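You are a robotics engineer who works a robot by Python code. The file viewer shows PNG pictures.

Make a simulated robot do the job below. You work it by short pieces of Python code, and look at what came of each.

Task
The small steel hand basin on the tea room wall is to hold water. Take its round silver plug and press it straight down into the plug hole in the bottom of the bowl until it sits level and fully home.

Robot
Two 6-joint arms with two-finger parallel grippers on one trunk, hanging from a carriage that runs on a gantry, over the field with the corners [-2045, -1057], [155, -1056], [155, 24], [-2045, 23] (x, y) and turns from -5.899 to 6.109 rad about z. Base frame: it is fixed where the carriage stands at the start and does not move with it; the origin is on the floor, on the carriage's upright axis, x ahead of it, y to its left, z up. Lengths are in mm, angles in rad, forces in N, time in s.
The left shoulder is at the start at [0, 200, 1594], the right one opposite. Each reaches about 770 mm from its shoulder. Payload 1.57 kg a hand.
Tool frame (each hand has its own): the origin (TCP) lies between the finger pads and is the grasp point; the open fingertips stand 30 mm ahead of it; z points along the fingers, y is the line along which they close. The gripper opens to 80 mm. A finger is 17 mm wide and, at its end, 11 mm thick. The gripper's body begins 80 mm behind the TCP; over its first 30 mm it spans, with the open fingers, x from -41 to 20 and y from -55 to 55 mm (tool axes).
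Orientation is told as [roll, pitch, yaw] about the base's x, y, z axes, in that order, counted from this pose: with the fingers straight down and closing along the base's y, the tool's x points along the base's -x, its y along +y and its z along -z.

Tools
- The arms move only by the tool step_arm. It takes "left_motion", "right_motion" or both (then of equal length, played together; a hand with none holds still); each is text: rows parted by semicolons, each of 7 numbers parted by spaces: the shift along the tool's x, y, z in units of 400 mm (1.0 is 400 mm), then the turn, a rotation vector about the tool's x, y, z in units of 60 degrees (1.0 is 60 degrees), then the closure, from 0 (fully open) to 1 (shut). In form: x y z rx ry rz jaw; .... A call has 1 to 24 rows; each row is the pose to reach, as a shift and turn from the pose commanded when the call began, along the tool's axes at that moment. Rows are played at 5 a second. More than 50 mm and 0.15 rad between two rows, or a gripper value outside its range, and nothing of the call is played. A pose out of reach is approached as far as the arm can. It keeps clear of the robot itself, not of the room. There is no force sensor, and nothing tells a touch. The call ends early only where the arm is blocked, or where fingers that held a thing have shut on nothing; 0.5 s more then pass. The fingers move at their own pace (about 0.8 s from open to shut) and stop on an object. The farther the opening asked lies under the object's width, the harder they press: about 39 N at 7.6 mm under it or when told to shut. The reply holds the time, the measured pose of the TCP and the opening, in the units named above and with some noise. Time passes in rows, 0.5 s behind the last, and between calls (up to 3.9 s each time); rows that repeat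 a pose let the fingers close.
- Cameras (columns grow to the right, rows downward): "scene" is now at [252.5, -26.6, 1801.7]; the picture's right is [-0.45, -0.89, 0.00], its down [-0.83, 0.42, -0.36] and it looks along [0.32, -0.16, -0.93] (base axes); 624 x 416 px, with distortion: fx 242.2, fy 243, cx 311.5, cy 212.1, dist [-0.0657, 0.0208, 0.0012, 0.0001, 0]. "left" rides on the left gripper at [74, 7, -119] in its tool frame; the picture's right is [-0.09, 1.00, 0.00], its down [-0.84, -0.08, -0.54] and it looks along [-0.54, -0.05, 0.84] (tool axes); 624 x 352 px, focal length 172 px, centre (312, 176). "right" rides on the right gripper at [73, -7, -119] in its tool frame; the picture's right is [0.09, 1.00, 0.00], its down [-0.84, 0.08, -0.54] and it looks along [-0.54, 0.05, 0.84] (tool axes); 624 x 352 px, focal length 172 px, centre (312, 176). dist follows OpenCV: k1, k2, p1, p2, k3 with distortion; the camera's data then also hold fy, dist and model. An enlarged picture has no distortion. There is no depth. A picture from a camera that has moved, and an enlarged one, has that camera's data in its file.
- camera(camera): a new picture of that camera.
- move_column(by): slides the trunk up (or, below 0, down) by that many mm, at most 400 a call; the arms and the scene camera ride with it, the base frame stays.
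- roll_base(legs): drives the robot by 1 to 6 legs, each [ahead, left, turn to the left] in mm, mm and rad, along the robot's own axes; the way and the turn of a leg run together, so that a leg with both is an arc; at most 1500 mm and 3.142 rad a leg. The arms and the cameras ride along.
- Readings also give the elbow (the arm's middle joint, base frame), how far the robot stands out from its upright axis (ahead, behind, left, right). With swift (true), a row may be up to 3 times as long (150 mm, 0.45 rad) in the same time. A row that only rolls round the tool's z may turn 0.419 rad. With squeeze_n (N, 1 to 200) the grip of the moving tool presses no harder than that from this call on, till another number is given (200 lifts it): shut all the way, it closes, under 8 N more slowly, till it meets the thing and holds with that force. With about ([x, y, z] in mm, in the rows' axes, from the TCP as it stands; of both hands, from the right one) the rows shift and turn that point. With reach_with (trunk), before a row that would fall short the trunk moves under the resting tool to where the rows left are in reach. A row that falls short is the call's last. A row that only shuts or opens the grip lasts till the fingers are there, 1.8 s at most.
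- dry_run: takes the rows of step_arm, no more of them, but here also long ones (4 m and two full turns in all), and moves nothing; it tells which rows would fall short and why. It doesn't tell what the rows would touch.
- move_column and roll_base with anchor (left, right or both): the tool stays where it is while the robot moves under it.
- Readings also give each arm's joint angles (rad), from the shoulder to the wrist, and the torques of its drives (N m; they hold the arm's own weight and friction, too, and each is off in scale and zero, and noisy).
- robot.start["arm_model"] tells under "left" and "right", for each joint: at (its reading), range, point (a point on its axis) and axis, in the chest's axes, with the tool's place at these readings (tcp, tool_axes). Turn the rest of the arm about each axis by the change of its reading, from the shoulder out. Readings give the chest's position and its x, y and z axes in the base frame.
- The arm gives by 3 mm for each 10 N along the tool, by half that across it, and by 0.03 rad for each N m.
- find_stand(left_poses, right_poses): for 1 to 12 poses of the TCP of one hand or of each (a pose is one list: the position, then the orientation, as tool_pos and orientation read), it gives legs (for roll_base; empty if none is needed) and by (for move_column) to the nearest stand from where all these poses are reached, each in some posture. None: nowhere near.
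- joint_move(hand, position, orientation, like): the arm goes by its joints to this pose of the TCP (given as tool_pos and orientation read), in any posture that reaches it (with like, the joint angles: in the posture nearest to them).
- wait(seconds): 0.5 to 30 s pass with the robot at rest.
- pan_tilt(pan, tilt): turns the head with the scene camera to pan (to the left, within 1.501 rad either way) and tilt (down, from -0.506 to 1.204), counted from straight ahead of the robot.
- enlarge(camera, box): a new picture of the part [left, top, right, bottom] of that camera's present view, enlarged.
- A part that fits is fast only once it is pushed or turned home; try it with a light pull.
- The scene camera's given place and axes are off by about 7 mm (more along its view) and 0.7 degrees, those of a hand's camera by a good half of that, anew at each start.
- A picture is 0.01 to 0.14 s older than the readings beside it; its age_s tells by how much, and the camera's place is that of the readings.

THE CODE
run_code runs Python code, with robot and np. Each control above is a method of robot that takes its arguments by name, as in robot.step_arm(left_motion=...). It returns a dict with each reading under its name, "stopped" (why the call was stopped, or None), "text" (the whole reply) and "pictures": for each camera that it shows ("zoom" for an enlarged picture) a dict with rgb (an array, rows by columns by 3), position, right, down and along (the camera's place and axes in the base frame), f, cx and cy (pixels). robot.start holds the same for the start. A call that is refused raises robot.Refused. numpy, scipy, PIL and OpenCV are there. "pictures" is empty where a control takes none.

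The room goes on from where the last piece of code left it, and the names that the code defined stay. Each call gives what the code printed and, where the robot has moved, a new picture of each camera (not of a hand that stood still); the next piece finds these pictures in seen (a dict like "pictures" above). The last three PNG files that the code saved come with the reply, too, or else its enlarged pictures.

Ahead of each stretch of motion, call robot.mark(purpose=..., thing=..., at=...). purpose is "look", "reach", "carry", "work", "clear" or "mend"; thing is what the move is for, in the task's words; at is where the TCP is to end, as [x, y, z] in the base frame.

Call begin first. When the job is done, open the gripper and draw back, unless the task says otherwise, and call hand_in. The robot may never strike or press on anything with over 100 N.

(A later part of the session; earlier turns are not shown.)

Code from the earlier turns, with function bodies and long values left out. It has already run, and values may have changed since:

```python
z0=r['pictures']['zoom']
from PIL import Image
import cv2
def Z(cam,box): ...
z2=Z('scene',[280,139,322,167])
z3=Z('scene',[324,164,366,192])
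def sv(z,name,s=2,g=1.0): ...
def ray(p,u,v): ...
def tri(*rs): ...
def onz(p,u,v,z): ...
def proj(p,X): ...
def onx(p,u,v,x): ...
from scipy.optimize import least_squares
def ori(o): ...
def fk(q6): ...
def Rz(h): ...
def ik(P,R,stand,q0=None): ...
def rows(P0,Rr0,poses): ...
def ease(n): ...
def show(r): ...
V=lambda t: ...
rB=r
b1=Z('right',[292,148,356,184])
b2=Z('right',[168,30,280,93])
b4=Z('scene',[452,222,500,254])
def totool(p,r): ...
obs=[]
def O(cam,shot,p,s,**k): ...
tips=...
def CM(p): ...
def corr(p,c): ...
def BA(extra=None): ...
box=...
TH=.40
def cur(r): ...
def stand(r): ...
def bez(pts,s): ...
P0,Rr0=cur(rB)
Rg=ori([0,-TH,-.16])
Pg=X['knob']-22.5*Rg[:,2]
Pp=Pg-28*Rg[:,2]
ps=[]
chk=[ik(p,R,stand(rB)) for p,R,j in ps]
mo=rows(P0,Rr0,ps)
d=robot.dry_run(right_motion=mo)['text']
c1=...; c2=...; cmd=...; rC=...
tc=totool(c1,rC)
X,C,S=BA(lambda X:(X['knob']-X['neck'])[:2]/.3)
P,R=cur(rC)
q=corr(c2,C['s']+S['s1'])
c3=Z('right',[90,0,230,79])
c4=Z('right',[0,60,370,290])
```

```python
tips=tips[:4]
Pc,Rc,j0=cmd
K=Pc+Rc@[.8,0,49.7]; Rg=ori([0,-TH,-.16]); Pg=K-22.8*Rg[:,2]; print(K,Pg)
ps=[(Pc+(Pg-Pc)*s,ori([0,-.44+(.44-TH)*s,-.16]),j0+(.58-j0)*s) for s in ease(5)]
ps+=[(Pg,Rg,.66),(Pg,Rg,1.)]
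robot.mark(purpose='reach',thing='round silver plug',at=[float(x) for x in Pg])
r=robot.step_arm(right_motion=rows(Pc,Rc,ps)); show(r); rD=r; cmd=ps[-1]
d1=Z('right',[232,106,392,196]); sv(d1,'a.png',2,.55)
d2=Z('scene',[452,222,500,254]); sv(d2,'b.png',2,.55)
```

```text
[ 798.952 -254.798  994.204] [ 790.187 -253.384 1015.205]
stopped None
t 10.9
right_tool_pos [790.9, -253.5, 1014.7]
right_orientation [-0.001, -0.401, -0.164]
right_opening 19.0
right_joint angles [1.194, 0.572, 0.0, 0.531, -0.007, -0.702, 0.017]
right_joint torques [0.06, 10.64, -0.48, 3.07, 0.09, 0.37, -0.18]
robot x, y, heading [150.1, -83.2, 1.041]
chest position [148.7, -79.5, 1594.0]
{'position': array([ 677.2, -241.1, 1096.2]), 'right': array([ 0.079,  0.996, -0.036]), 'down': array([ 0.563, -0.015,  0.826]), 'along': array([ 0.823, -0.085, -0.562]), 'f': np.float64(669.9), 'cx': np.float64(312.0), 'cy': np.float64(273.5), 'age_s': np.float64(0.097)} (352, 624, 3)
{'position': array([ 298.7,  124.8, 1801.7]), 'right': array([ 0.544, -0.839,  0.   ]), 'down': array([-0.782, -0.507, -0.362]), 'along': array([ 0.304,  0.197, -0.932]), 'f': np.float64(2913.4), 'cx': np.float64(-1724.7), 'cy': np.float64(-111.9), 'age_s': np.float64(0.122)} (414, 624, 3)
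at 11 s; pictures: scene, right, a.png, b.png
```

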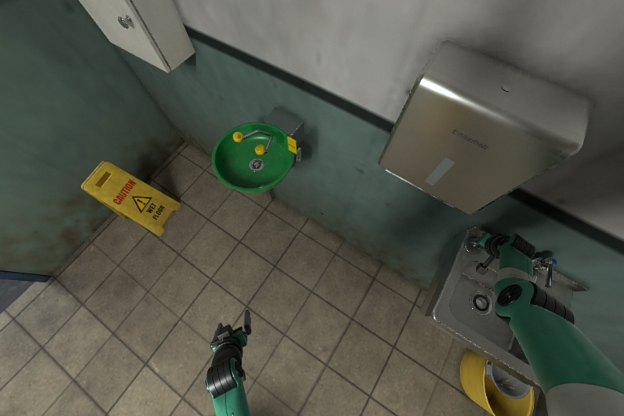

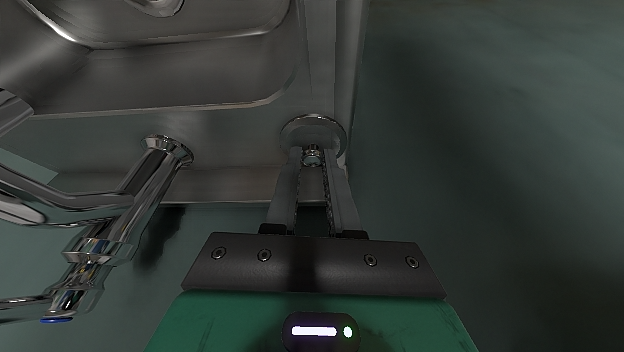

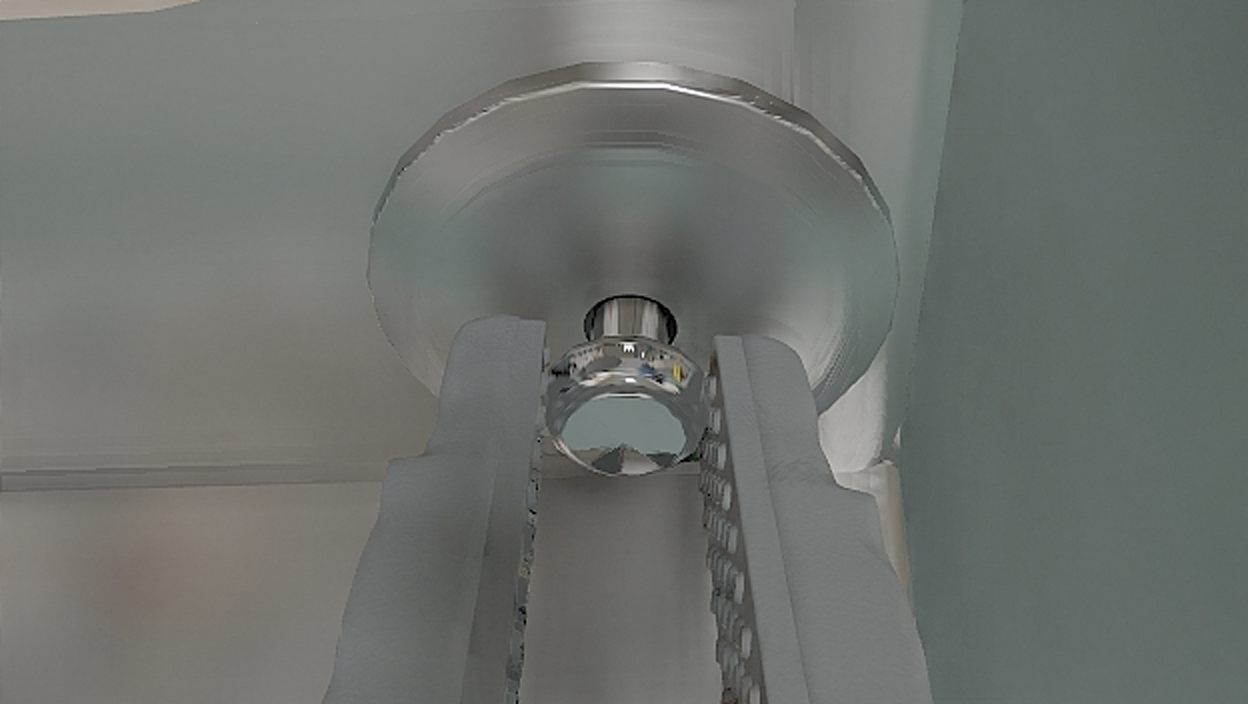

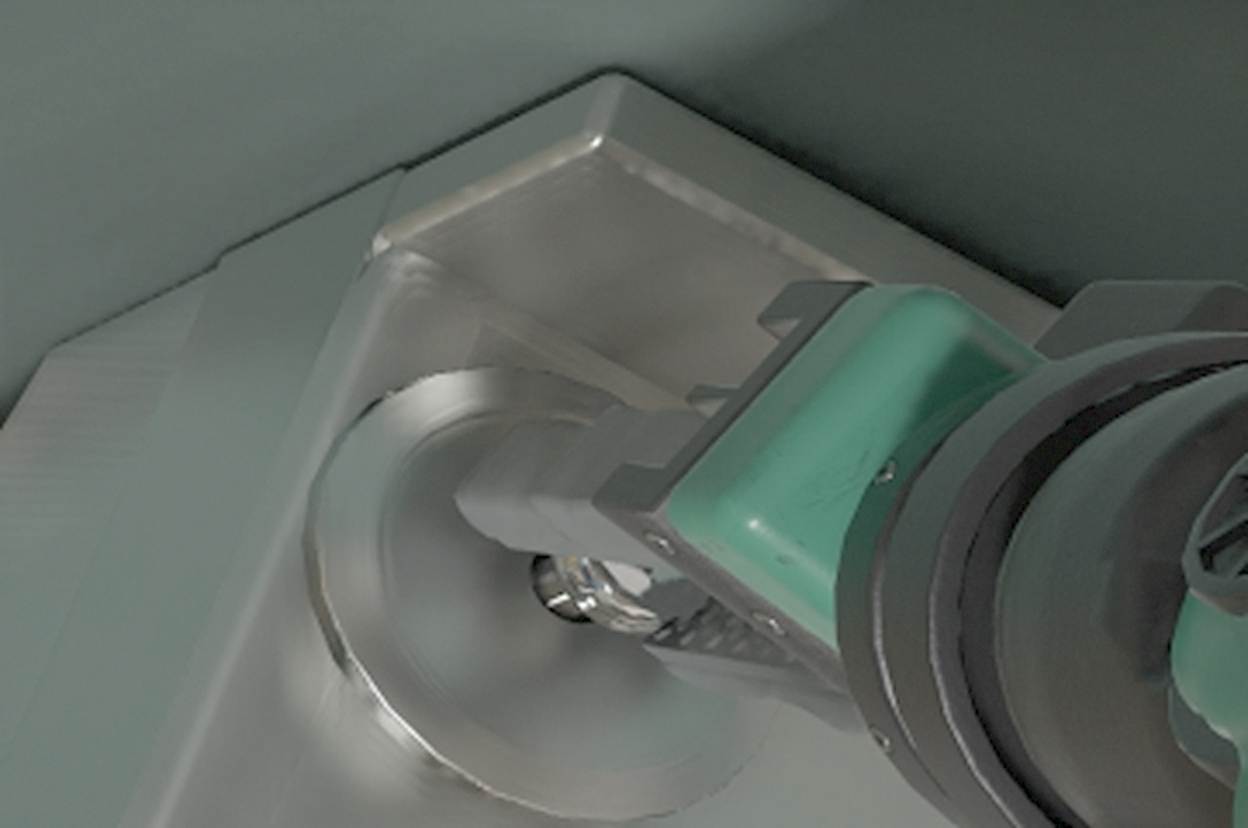

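```python
picD=dict(seen)
d3=Z('scene',[458,287,506,319]); sv(d3,'a.png',2,.55)
q=corr(z0,C['s']+S['s0'])
for n,(u,v) in dict(bowlFL=(262,324),bowlF=(350,291),bowlL=(210,262),bowlB=(250,179),bowlR=(415,182)).items(): print(n,onz(q,u,v,970).round(0))
def grid(xs,ys,zs,n=5): return np.array([[x,y,z] for x in np.linspace(*xs,n) for y in np.linspace(*ys,n+2) for z in np.linspace(*zs,n+3)])
an=np.linspace(0,2*np.pi,24,endpoint=False)
up=Rg.T@[0,0,1.]; e1=np.array([0,1.,0]); e2=np.cross(up,e1); KT=np.array([0,0,22.8])
parts=dict(fing=grid((-9,9),(-24,24),(-80,30)),body=grid((-20,20),(-55,55),(-130,-80)),box=grid((-45,-20),(-25,25),(-130,-80)),
 ring=np.array([[45*np.cos(a),45*np.sin(a),z] for a in an for z in np.linspace(-260,-125,12)]),cam=box,
 plug=np.array([KT-24*up+34*(np.cos(a)*e1+np.sin(a)*e2) for a in an]))
def seg(a,b,n=12): return np.linspace(a,b,n)
tap=np.vstack([seg([712,-414,1024],[712,-414,1055]),seg([712,-414,1055],[740,-414,1070]),seg([740,-414,1070],[803,-413,1040]),seg([718,-415,1122],[803,-413,1112]),seg([795,-413,970],[795,-413,1115])])
def basin(p):
    d=np.abs(p[:,:2]-[641,-414])-[108-45,156-45]; s=np.linalg.norm(np.maximum(d,0),axis=1)+np.minimum(d.max(1),0)-45
    h=p[:,2]-970
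    return np.where(s>0,h,np.where(h>0,np.hypot(s,h),-s)).min()
def clear(P,R):
    W={k:v@R.T+P for k,v in parts.items()}
    a=min((round(float(np.linalg.norm(w[:,None]-tap,axis=2).min()-13)),k) for k,w in W.items()); b=min((round(float(basin(w))),k) for k,w in W.items()); return a,b
YW=-.75; Rd=ori([0,-TH,YW]); Ph=np.array([656,-399.5,1003.])
Pc,Rc,_=cmd; ps=[]
for s in ease(15):
    ps.append((bez([Pc,Pc+[-2,0,50],[715,-275,1052],[665,-345,1036],[652,-392,1018],Ph],s),ori(bez([[0,-TH,-.16],[0,-TH-.01,-.16],[0,-.66,-.28],[0,-.56,-.55],[0,-.46,-.72],[0,-.42,YW]],s)),1.))
for p,R,j in ps: print(p.round(0),ik(p,R,stand(rD))[2],clear(p,R))
for dz in (20,40,60,80): print(clear(Ph-[0,0,dz],ps[-1][1]))
Pd=X['apex']+[0,0,14]-22.8*Rd[:,2]; print(Pd,clear(Pd,Rd),clear(Pd+[0,0,20],Rd),ik(Pd-[0,0,12],Rd,(*stand(rD)[:3],1514)))
mo=rows(Pc,Rc,ps); print(robot.dry_run(right_motion=mo)['text'])
```

```text
{'position': array([ 298.7,  124.8, 1801.7]), 'right': array([ 0.544, -0.839,  0.   ]), 'down': array([-0.782, -0.507, -0.362]), 'along': array([ 0.304,  0.197, -0.932]), 'f': np.float64(2884.6), 'cx': np.float64(-1792.0), 'cy': np.float64(-908.6), 'age_s': np.float64(0.122)} (414, 624, 3)
bowlFL [ 542. -275.  970.]
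bowlF [ 533. -403.  970.]
bowlL [ 654. -255.  970.]
bowlB [ 748. -367.  970.]
bowlR [ 640. -575.  970.]
[ 789. -254. 1021.] 0.185 ((96, 'body'), (6, 'plug'))
[ 786. -255. 1030.] 0.111 ((95, 'body'), (14, 'plug'))
[ 779. -257. 1038.] 0.052 ((92, 'body'), (22, 'plug'))
[ 767. -263. 1044.] 0.018 ((88, 'body'), (28, 'plug'))
[ 750. -273. 1047.] 0.011 ((81, 'body'), (30, 'plug'))
[ 731. -287. 1047.] 0.023 ((73, 'body'), (30, 'plug'))
[ 711. -305. 1044.] 0.04 ((61, 'plug'), (30, 'plug'))
[ 693. -325. 1038.] 0.052 ((42, 'plug'), (30, 'plug'))
[ 678. -345. 1032.] 0.055 ((32, 'plug'), (33, 'plug'))
[ 667. -364. 1025.] 0.052 ((32, 'plug'), (40, 'plug'))
[ 660. -378. 1019.] 0.049 ((37, 'fing'), (46, 'plug'))
[ 657. -389. 1013.] 0.051 ((35, 'fing'), (50, 'plug'))
[ 655. -395. 1008.] 0.056 ((34, 'fing'), (52, 'plug'))
[ 656. -398. 1005.] 0.063 ((34, 'fing'), (52, 'plug'))
[ 656. -400. 1003.] 0.069 ((33, 'fing'), (52, 'plug'))
((34, 'box'), (52, 'plug'))
((29, 'box'), (52, 'plug'))
((29, 'box'), (37, 'cam'))
((31, 'box'), (20, 'cam'))
[ 666.681 -408.841  890.849] ((28, 'box'), (10, 'cam')) ((20, 'box'), (21, 'cam')) (array([ 1.585,  0.455,  0.455, -0.162, -0.524,  0.333]), 0.0, 0.283)
every row is in reach
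at 11 s; pictures: scene, a.png
```

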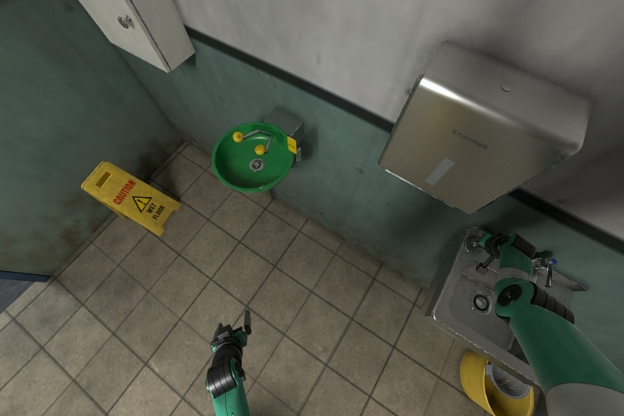

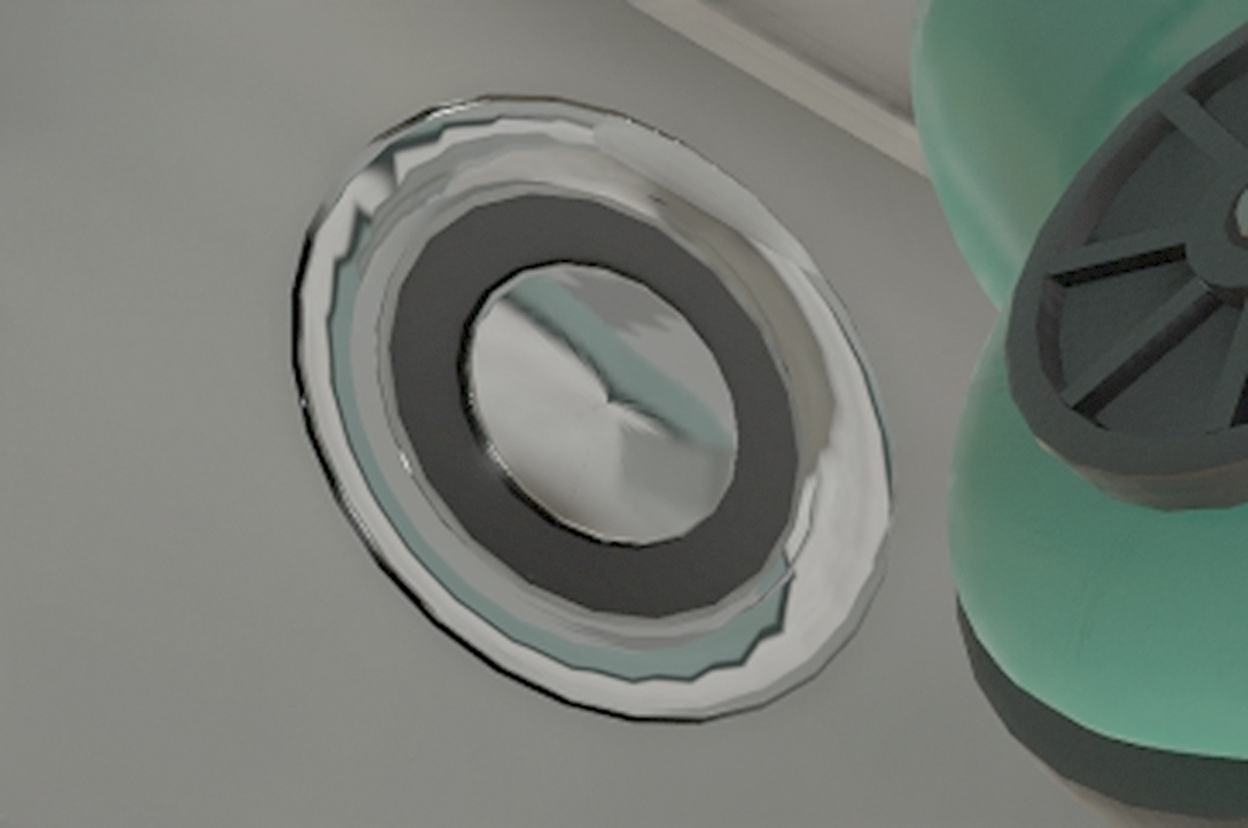

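```python
O('s','s1',d3,2,apex=(609,401))
Ph=np.array([657,-400.5,1008.]); ps=[]
for s in ease(15):
    ps.append((bez([Pc,Pc+[-2,0,50],[715,-275,1050],[665,-345,1036],[652,-392,1020],Ph],s),ori(bez([[0,-TH,-.16],[0,-TH-.01,-.16],[0,-.67,-.28],[0,-.56,-.55],[0,-.46,-.72],[0,-.42,YW]],s)),1.))
print(min(ik(p,R,stand(rD))[2] for p,R,j in ps))
robot.mark(purpose='carry',thing='round silver plug',at=[float(x) for x in Ph])
r=robot.step_arm(right_motion=rows(Pc,Rc,ps)); show(r); rE=r; cmd=ps[-1]
e1_=Z('right',[232,106,392,196]); sv(e1_,'a.png',2,.55)
e2_=Z('right',[250,25,392,105]); sv(e2_,'b.png',2,.55)
e3_=Z('scene',[462,275,552,335]); sv(e3_,'c.png',2,.55)
```

```text
0.017
stopped None
t 14.4
right_tool_pos [657.5, -399.9, 1007.7]
right_orientation [0.0, -0.417, -0.75]
right_opening 19.0
right_joint angles [1.571, 0.197, 0.0, 1.126, -0.112, -0.918, 0.272]
right_joint torques [0.86, 7.78, -0.38, 3.81, 0.04, 0.3, -0.22]
robot x, y, heading [150.1, -83.2, 1.041]
chest position [148.7, -79.5, 1594.0]
{'position': array([ 568.6, -326.5, 1087.1]), 'right': array([ 0.617,  0.786, -0.038]), 'down': array([ 0.453, -0.315,  0.834]), 'along': array([ 0.644, -0.531, -0.55 ]), 'f': np.float64(669.9), 'cx': np.float64(312.0), 'cy': np.float64(273.5), 'age_s': np.float64(0.095)} (352, 624, 3)
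{'position': array([ 568.6, -326.5, 1087.1]), 'right': array([ 0.617,  0.786, -0.038]), 'down': array([ 0.453, -0.315,  0.834]), 'along': array([ 0.644, -0.531, -0.55 ]), 'f': np.float64(754.8), 'cx': np.float64(272.5), 'cy': np.float64(663.8), 'age_s': np.float64(0.095)} (352, 624, 3)
{'position': array([ 298.7,  124.8, 1801.6]), 'right': array([ 0.544, -0.839,  0.   ]), 'down': array([-0.782, -0.507, -0.362]), 'along': array([ 0.304,  0.197, -0.932]), 'f': np.float64(1534.5), 'cx': np.float64(-979.0), 'cy': np.float64(-403.5), 'age_s': np.float64(0.12)} (414, 624, 3)
at 14 s; pictures: scene, right, a.png, b.png, c.png
```

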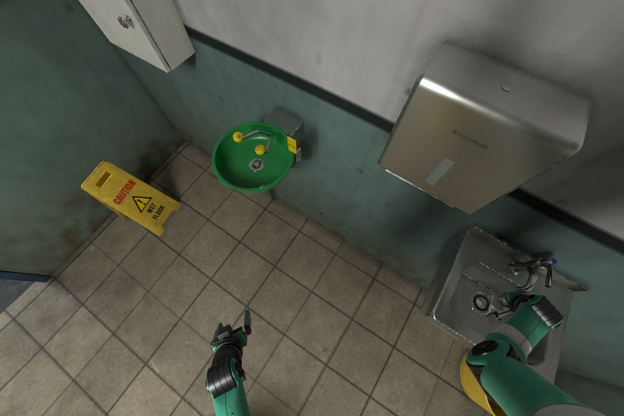

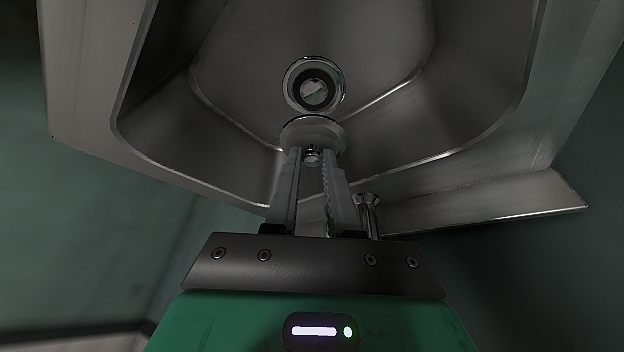

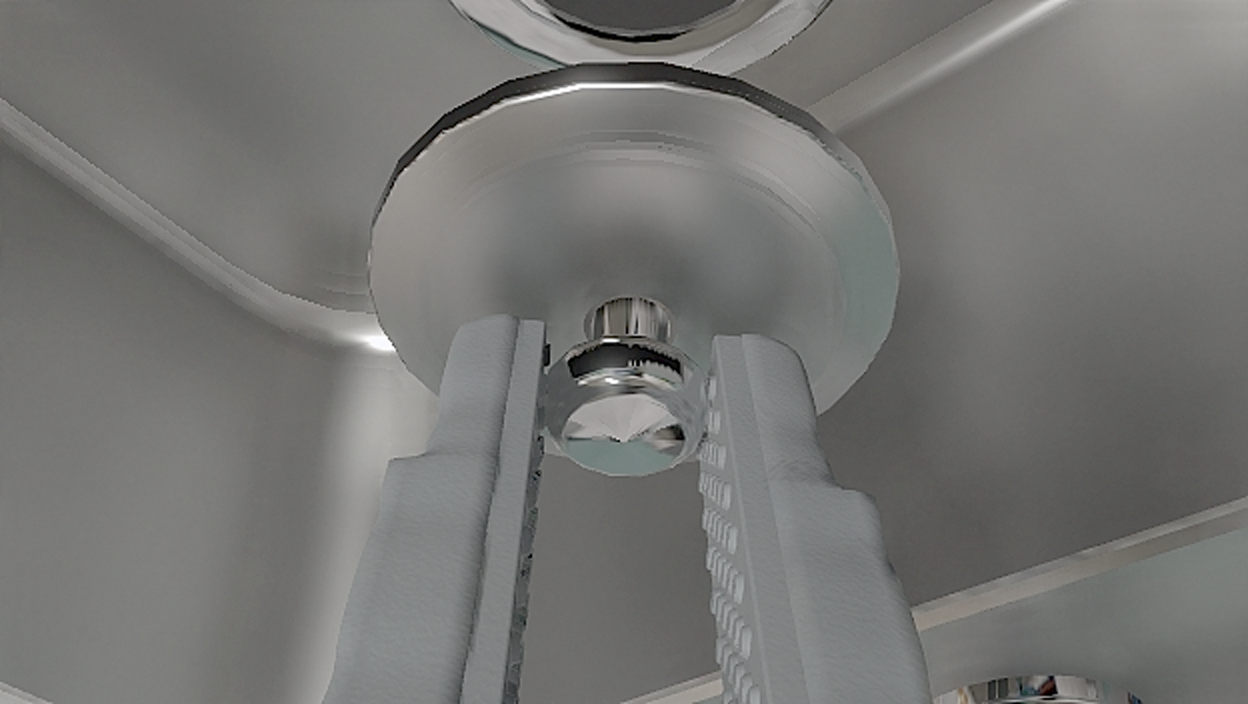

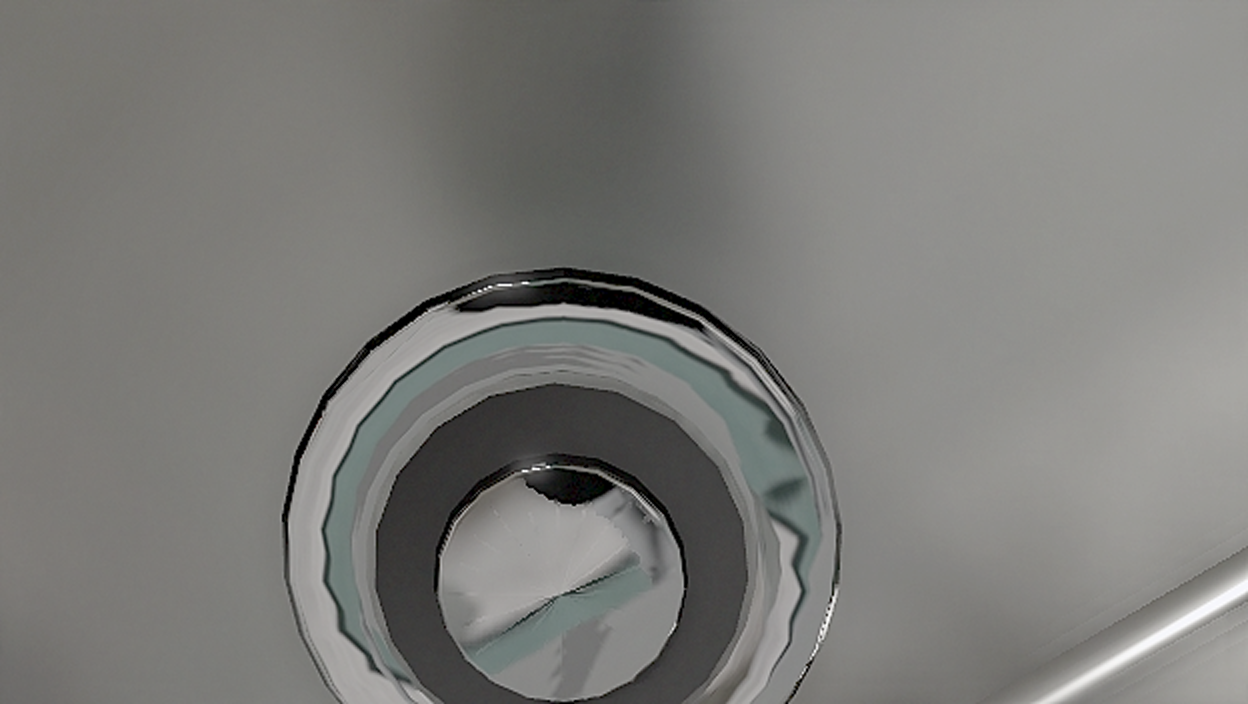

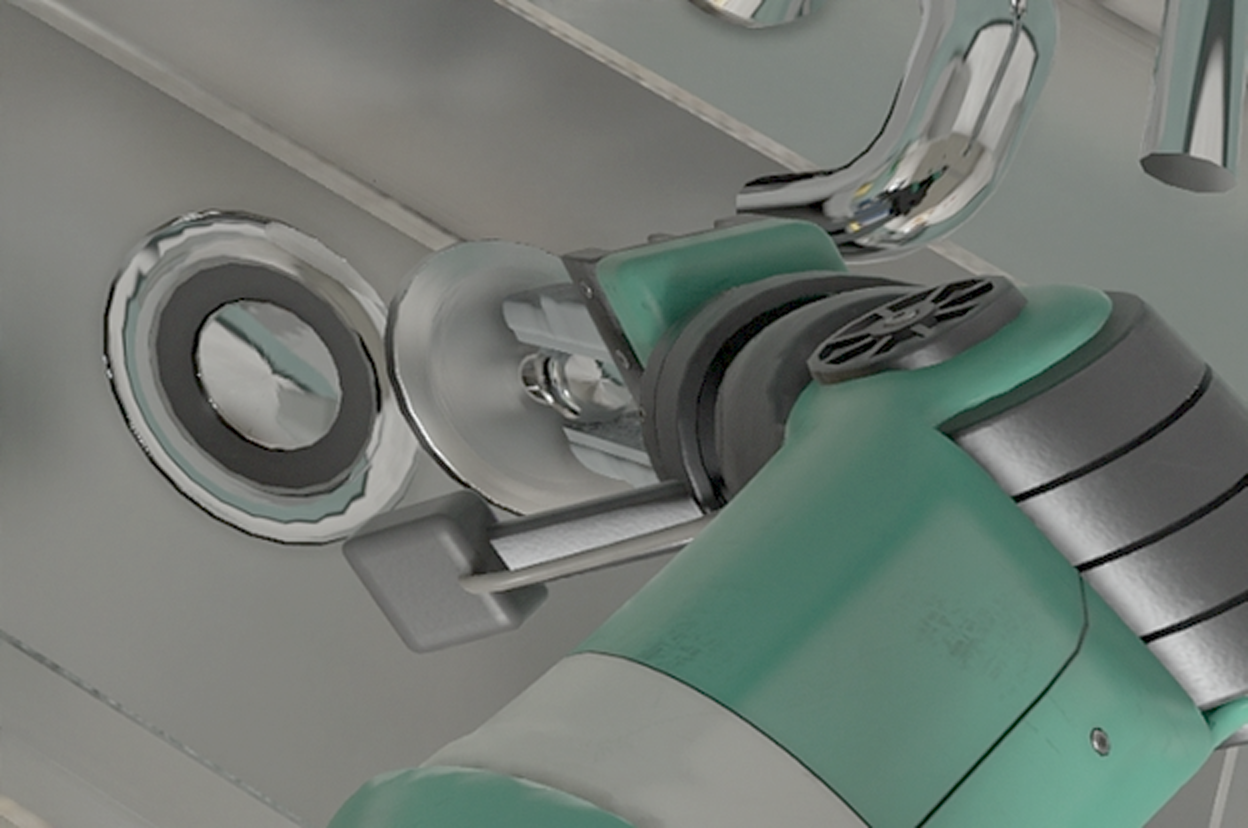

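```python
picE=dict(seen)
e4_=Z('right',[250,50,378,122]); sv(e4_,'a.png',2,.55)
e5_=Z('right',[530,170,624,223]); sv(e5_,'b.png',2,.55)
O('r','r4',e2_,2,apex=(561,596))
O('r','r3',d1,2,knob=(628,406),neck=(631,328))
X,C,S=BA(lambda X:(X['knob']-X['neck'])[:2]/.3)
```

```text
{'position': array([ 568.6, -326.5, 1087.1]), 'right': array([ 0.617,  0.786, -0.038]), 'down': array([ 0.453, -0.315,  0.834]), 'along': array([ 0.644, -0.531, -0.55 ]), 'f': np.float64(837.3), 'cx': np.float64(302.2), 'cy': np.float64(614.8), 'age_s': np.float64(0.095)} (352, 624, 3)
{'position': array([ 568.6, -326.5, 1087.1]), 'right': array([ 0.617,  0.786, -0.038]), 'down': array([ 0.453, -0.315,  0.834]), 'along': array([ 0.644, -0.531, -0.55 ]), 'f': np.float64(1140.2), 'cx': np.float64(-1447.1), 'cy': np.float64(39.9), 'age_s': np.float64(0.095)} (352, 624, 3)
apex [ 673.7 -417.3  853. ] [2.4 2.1 4.1]
corner [ 499.4 -223.4  971.8] [2.2 2.4 3. ]
knob [ 797.8 -254.9  993.4] [2.  0.8 1.7]
lever [ 717.8 -416.2 1121.4] [2.6 2.5 2.7]
neck [ 797.9 -254.9  980.5] [1.9 0.8 1.7]
spl [ 840.6 -219.1 1017.5] [2.2 0.9 1.8]
spout [ 711.6 -415.1 1017.8] [2.5 2.2 2.6]
spr [ 841.8 -614.3 1018.2] [3.3 3.2 2.9]
top [ 802.8 -414.1 1119.7] [3.  2.6 2.8]
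{'s': array([ 0.468, -5.365, -0.73 ,  0.007,  0.006, -0.01 ]), 'l': array([-0.374, -0.125,  0.97 , -0.   , -0.   ,  0.001]), 'r': array([-0.95 ,  0.536, -2.409, -0.   , -0.001,  0.002])} 6.951562116996257
at 14 s; pictures: a.png, b.png
```

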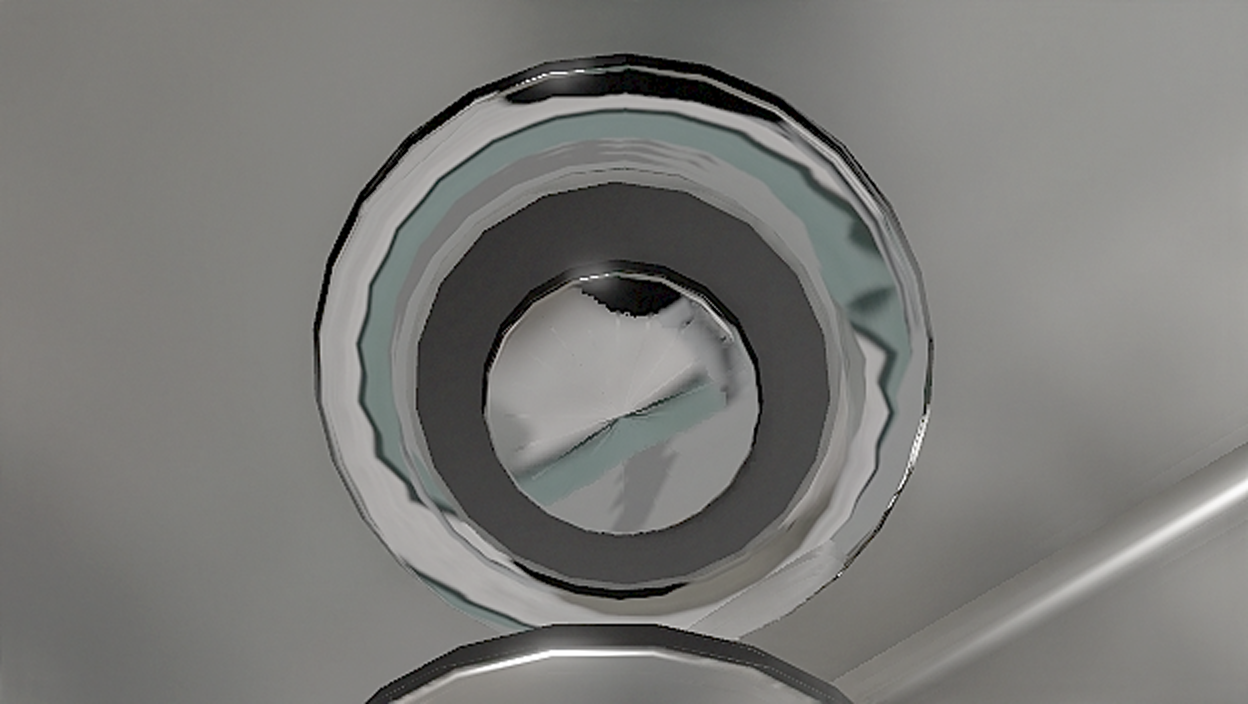

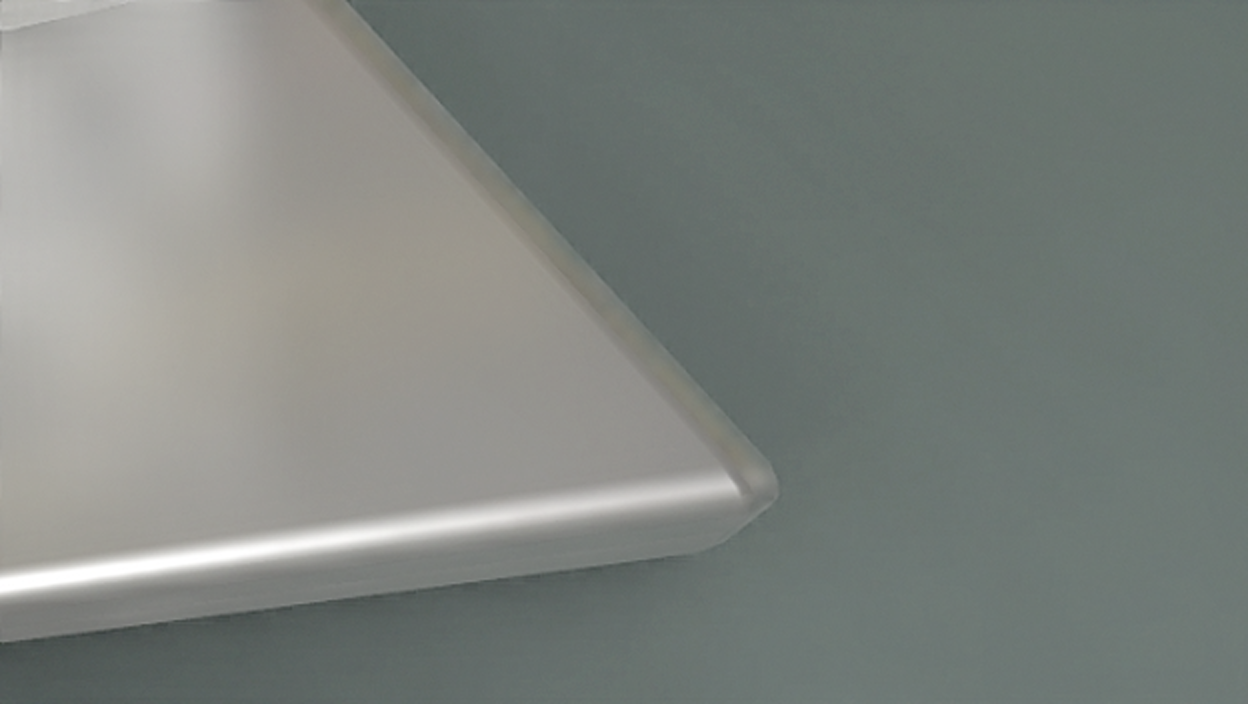

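```python
robot.mark(purpose='carry',thing='round silver plug',at=[657,-400,918])
r=robot.move_column(by=-90); show(r); rF=r
f1=Z('right',[212,70,412,183]); sv(f1,'a.png',2,.55)
f2=Z('scene',[470,283,530,323]); sv(f2,'b.png',2,.55)
```

```text
stopped None
t 16.2
right_tool_pos [656.6, -400.6, 919.1]
right_orientation [0.0, -0.415, -0.75]
right_opening 19.0
right_joint angles [1.573, 0.197, 0.0, 1.129, -0.112, -0.923, 0.271]
right_joint torques [0.26, 7.86, -0.33, 3.62, -0.1, 0.41, -0.06]
robot x, y, heading [150.1, -83.2, 1.041]
chest position [148.0, -80.5, 1504.0]
{'position': array([ 568. , -326. ,  997.6]), 'right': array([ 0.616,  0.787, -0.038]), 'down': array([ 0.454, -0.315,  0.834]), 'along': array([ 0.644, -0.531, -0.551]), 'f': np.float64(535.0), 'cx': np.float64(312.0), 'cy': np.float64(330.2), 'age_s': np.float64(0.104)} (352, 624, 3)
{'position': array([ 298.7,  124.8, 1711.7]), 'right': array([ 0.544, -0.839,  0.   ]), 'down': array([-0.782, -0.507, -0.362]), 'along': array([ 0.304,  0.197, -0.932]), 'f': np.float64(2291.8), 'cx': np.float64(-1543.8), 'cy': np.float64(-683.4), 'age_s': np.float64(0.095)} (414, 624, 3)
at 16 s; pictures: scene, right, left, a.png, b.png
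```

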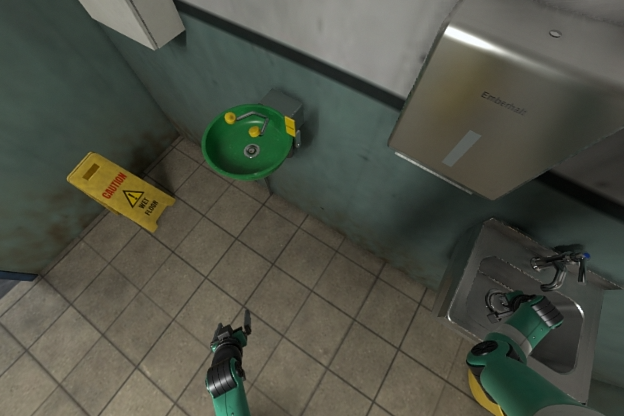

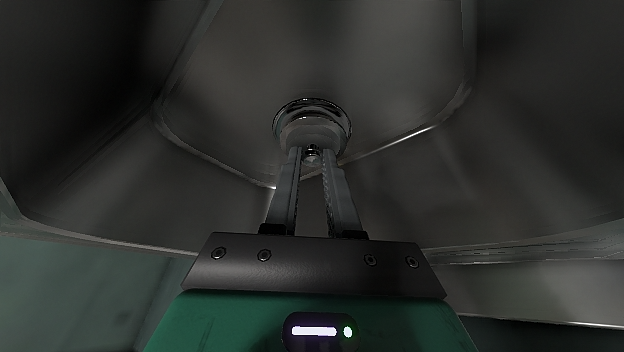

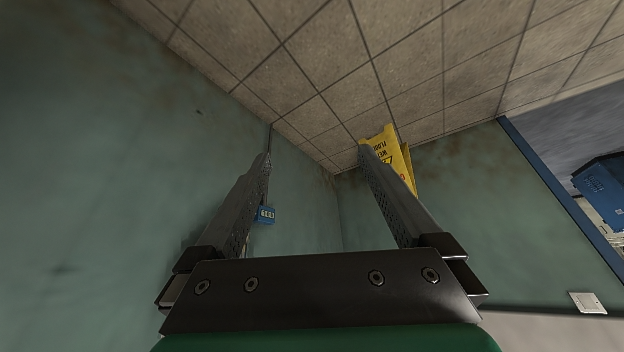

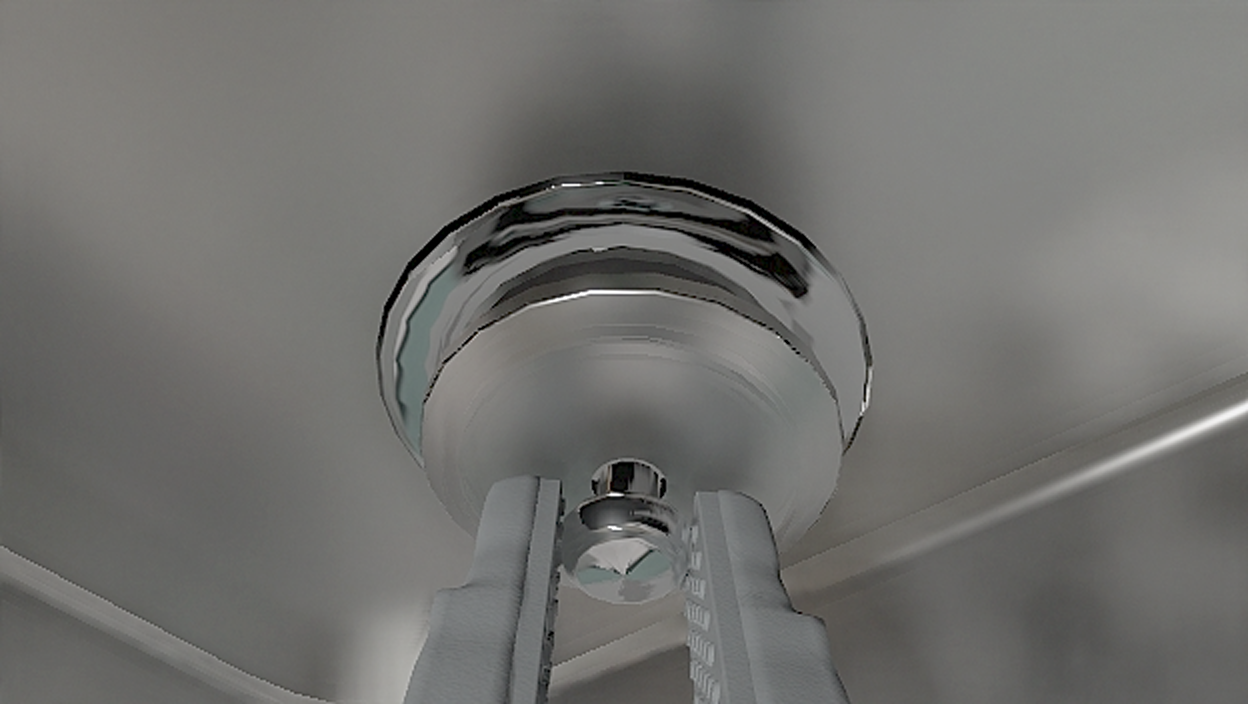

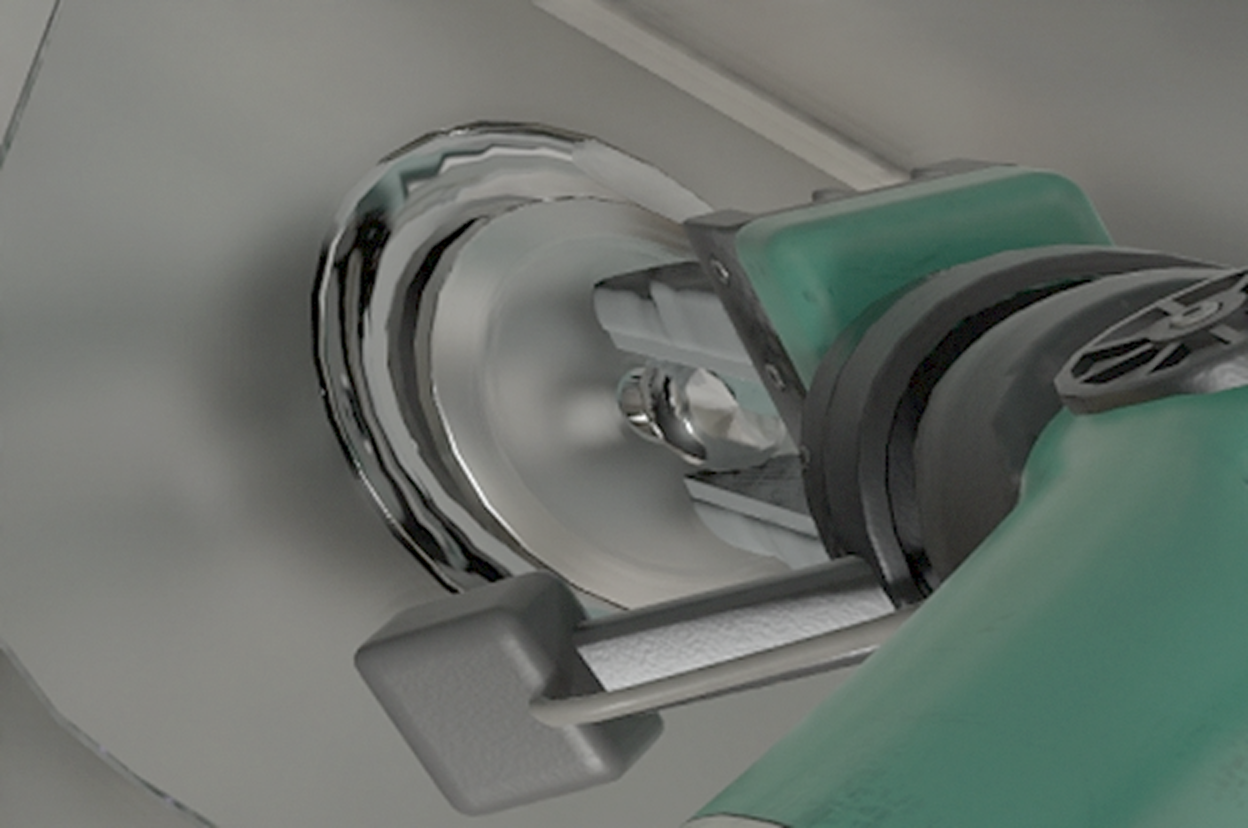

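```python
from scipy.ndimage import map_coordinates, gaussian_filter
picF=dict(seen)
f3=Z('right',[244,90,380,167])
def edges(p,q,c,R,w=4,n=72,mask=None,thr=6):
    g=gaussian_filter((255*(p['rgb']/255.)**.55),(0.6,0.6,0)); out=[]
    for a in np.linspace(0,2*np.pi,n,endpoint=False):
        d=np.array([np.cos(a),np.sin(a),0]); A,B=proj(q,c+(R+w)*d),proj(q,c+(R-w)*d)
        L=np.linalg.norm(B-A); t=np.linspace(0,1,int(L*4)); uv=A+(B-A)*t[:,None]
        if uv.min()<1 or uv[:,0].max()>g.shape[1]-2 or uv[:,1].max()>g.shape[0]-2: continue
        if mask and not mask(*(A+B)): continue
        v=np.mean([map_coordinates(g[...,k],[uv[:,1]-.5,uv[:,0]-.5],order=1) for k in range(3)],0)
        gr=np.abs(np.gradient(v))*4; i=np.argmax(gr>thr)
        if gr[i]<=thr: continue
        while i+1<len(gr) and gr[i+1]>=gr[i]: i+=1
        out.append(uv[i])
    return np.array(out)
def tile(lst,name):
    ims=[]
    for p,uv in lst:
        im=np.zeros((414,624,3),np.uint8); a=(255*(p['rgb']/255.)**.55).astype(np.uint8); im[:a.shape[0]]=a
        for u,v in uv: cv2.circle(im,(int(u),int(v)),1,(255,0,0),-1)
        ims.append(im)
    if len(ims)%2: ims.append(ims[0]*0)
    Image.fromarray(np.vstack([np.hstack(ims[i:i+2]) for i in range(0,len(ims),2)])).save(name)
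Z6=np.zeros(6); fl=[]
for cam,sh,p,mask in (('s','s0',z3,None),('s','s1',d3,None),('s','s5',f2,lambda u,v:u<680 and v<570),('r','r1',b2,None),('r','r4',e4_,lambda u,v:v<600),('r','r5',f3,lambda u,v:v<430)):
    fl.append((cam,sh,p,edges(p,corr(p,C[cam]+S.get(sh,Z6)),X['apex']-[0,0,4.5],45.3,mask=mask)))
tile([(f[2],f[3]) for f in fl],'a.png')
```

```text
{'position': array([ 568. , -326. ,  997.6]), 'right': array([ 0.616,  0.787, -0.038]), 'down': array([ 0.454, -0.315,  0.834]), 'along': array([ 0.644, -0.531, -0.551]), 'f': np.float64(785.2), 'cx': np.float64(312.0), 'cy': np.float64(393.1), 'age_s': np.float64(0.104)} (352, 624, 3)
at 16 s; pictures: a.png
```

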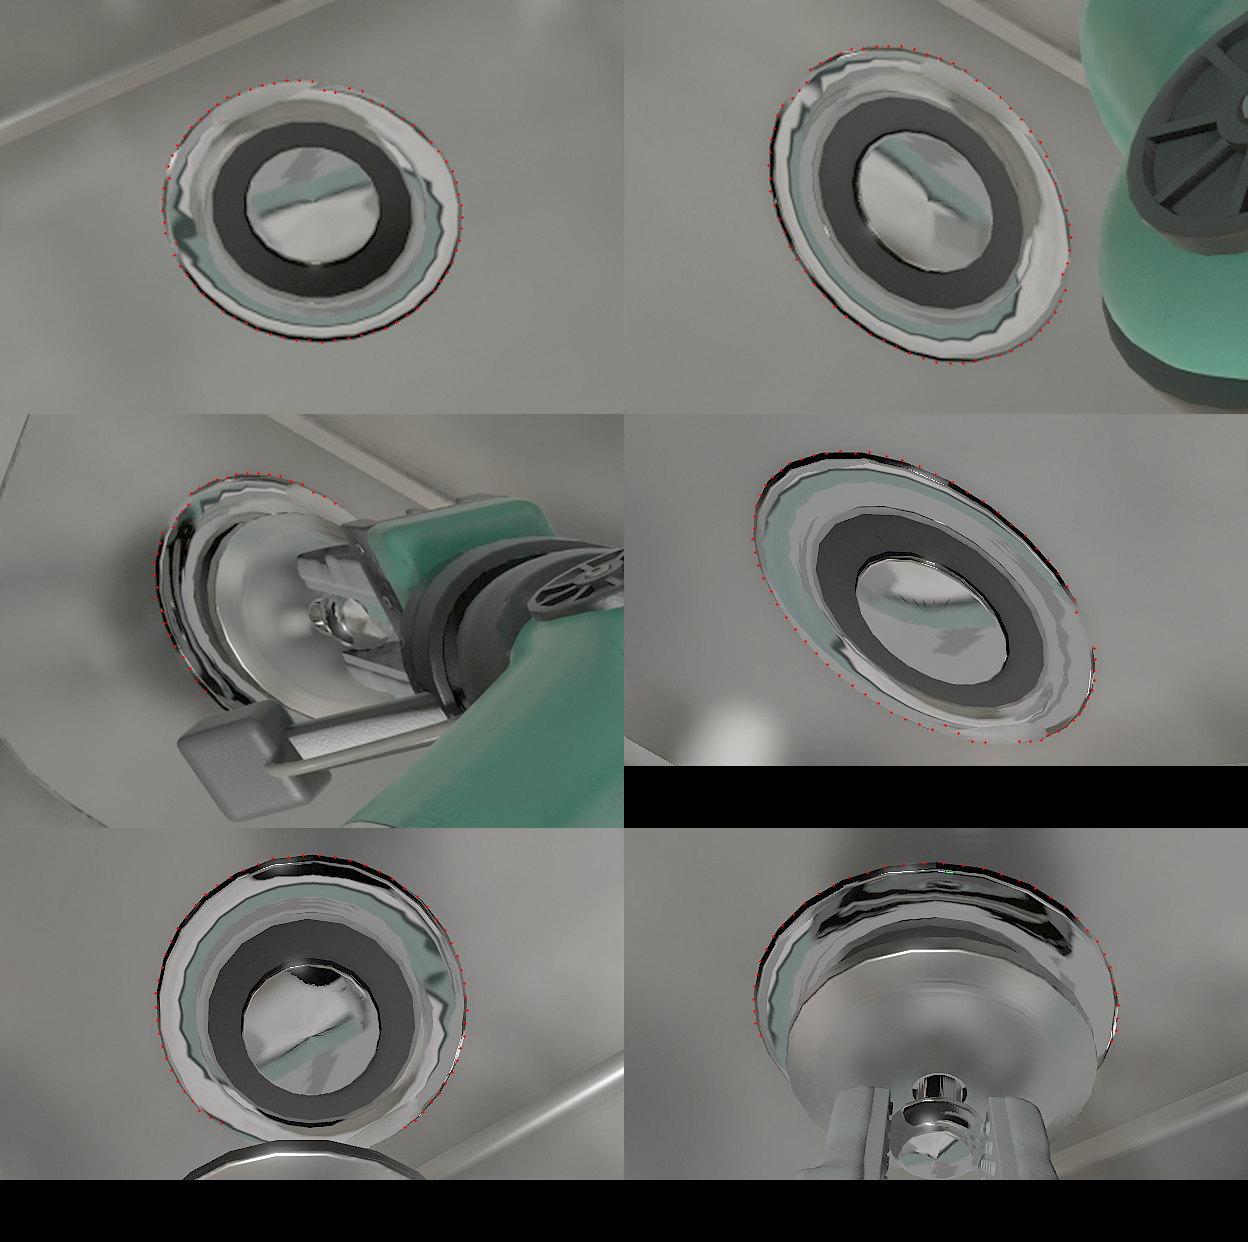

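```python
pl=[]
for cam,sh,p,mask in (('s','s0',z2,None),('s','s1',b4,None),('r','r1',b1,None),('r','r2',c1,lambda u,v:10<v<330),('r','r3',d1,lambda u,v:v<360)):
    pl.append((cam,sh,p,edges(p,corr(p,C[cam]+S.get(sh,Z6)),X['neck']-[0,0,6],33.7,w=4.5,mask=mask,thr=4)))
tile([(f[2],f[3]) for f in pl],'a.png')
O('r','r5',f1,2,knob5=(627,548),neck5=(629,485))
O('s','s5',f2,2,neck5=(654,405))
def cyl(q,uv,c,z0,h,R):
    d=np.c_[(uv[:,0]-q['cx'])/q['f'],(uv[:,1]-q['cy'])/q['f'],np.ones(len(uv))]@CM(q).T; o=q['position']
    return np.min([np.linalg.norm(o[:2]+d[:,:2]*((z-o[2])/d[:,2:3])-c[:2],axis=1) for z in np.linspace(z0,z0+h,5)],0)-R
def BA2():
    names=sorted({o[5] for o in obs}); shots=sorted({o[1] for o in obs}|{f[1] for f in fl}); cams=['s','l','r']
    X0=np.concatenate([X.get(n,np.array([663.,-407,890])) for n in names]); n=len(X0)
    def un(x): return dict(zip(names,x[:n].reshape(-1,3))),dict(zip(cams,x[n:n+18].reshape(-1,6))),dict(zip(shots,x[n+18:-6].reshape(-1,6))),x[-6:]
    rob=lambda e:np.sign(e)*np.sqrt(np.log1p(e*e))
    def f(x):
        X,C,S,g=un(x); res=[]
        for cam,shot,p,u,v,nn in obs:
            q=corr(p,C[cam]+S[shot]); d=(X[nn]-q['position'])@q['along']
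            sg=dict(knob=.5,neck=.4,apex=.5,spl=.6).get(nn[:4],2.)
            res+=list((proj(q,X[nn])-[u,v])*d/p['f']/sg)
        for p,u,v,Xt in tips: res+=list((proj(corr(p,C['r']),Xt)-[u,v])*165/p['f']/1.5)
        for cam,sh,p,uv in fl: res+=list(.6*rob(cyl(corr(p,C[cam]+S[sh]),uv,X['apex'],*g[:3])/.3))
        for cam,sh,p,uv in pl: res+=list(.6*rob(cyl(corr(p,C[cam]+S[sh]),uv,X['neck'],*g[3:])/.3))
        for c,k in zip(cams,(1,.55,.55)): res+=list(C[c]/(k*np.array([4,4,7,.007,.007,.007])))
        for s in shots: res+=list(S[s]/(np.array([.7,.7,.7,.002,.002,.002])*(1.5 if s[1:]=='0' else .4 if s[0]=='s' else 1)))
        res+=list((X['knob']-X['neck'])[:2]/.3)
        qa=corr(d1,C['r']+S['r3']); qb=corr(f1,C['r']+S['r5'])
        for k in('knob','neck'): res+=list((CM(qa).T@(X[k]-qa['position'])-CM(qb).T@(X[k+'5']-qb['position']))/.2)
        return np.array(res)
    x0=np.r_[X0,np.concatenate([C[c] for c in cams]),np.concatenate([S.get(s,Z6) for s in shots]),X['apex'][2]-5,1.5,45.3,X['neck'][2]-8,3,33.7]
    s=least_squares(f,x0,x_scale='jac',max_nfev=40); out=un(s.x)
    cov=np.linalg.inv(s.jac.T@s.jac); i=names.index('apex')*3; j=names.index('neck5')*3
    A=np.zeros((3,len(x0))); A[:,i:i+3]=np.eye(3); A[:,j:j+3]=-np.eye(3)
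    print('apex-neck5',A@s.x,np.sqrt(np.diag(A@cov@A.T)),s.cost); return out
X,C,S,g=BA2(); print({k:v.round(1) for k,v in X.items()},C,S,g,sep='\n')
P,R=cur(rF); print(R.T@(X['knob5']-P))
```

```text
apex-neck5 [  9.924 -10.634 -31.477] [0.427 0.442 0.827] 100.37501266254228
{'apex': array([ 673.6, -417.1,  852. ]), 'corner': array([ 499.8, -223. ,  971.3]), 'knob': array([ 798.5, -254.6,  992.2]), 'knob5': array([ 663.6, -406.3,  896.4]), 'lever': array([ 718.3, -416.1, 1120.6]), 'neck': array([ 798.6, -254.6,  979.3]), 'neck5': array([ 663.7, -406.5,  883.5]), 'spl': array([ 841.5, -218.9, 1016.2]), 'spout': array([ 712. , -415.2, 1016.8]), 'spr': array([ 842.8, -615.4, 1016.7]), 'top': array([ 803.5, -414.1, 1118.8])}
{'s': array([-2.065, -5.857,  0.131,  0.007,  0.008, -0.01 ]), 'l': array([-0.267, -0.241,  1.49 ,  0.   , -0.   ,  0.002]), 'r': array([-0.671,  0.737, -2.97 ,  0.002, -0.001,  0.003])}
{'l0': array([-0.061, -0.055,  0.111,  0.   , -0.   ,  0.001]), 'r1': array([-0.166, -0.34 ,  0.099,  0.001, -0.001,  0.   ]), 'r2': array([-0.164, -0.027, -0.152,  0.   , -0.   , -0.   ]), 'r3': array([ 0.219, -0.657, -0.254,  0.001,  0.   , -0.   ]), 'r4': array([ 0.332,  0.148, -0.067, -0.   ,  0.001,  0.   ]), 'r5': array([ 0.013,  0.74 ,  0.194, -0.001,  0.   ,  0.   ]), 's0': array([0.122, 0.136, 0.133, 0.001, 0.001, 0.   ]), 's1': array([-0.019, -0.033, -0.02 ,  0.   ,  0.   , -0.   ]), 's5': array([ 0.005, -0.006,  0.007,  0.   , -0.   , -0.   ])}
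[848.498   0.     45.815 971.756   3.055  33.834]
[ 0.895  0.579 24.378]
at 16 s; pictures: a.png
```

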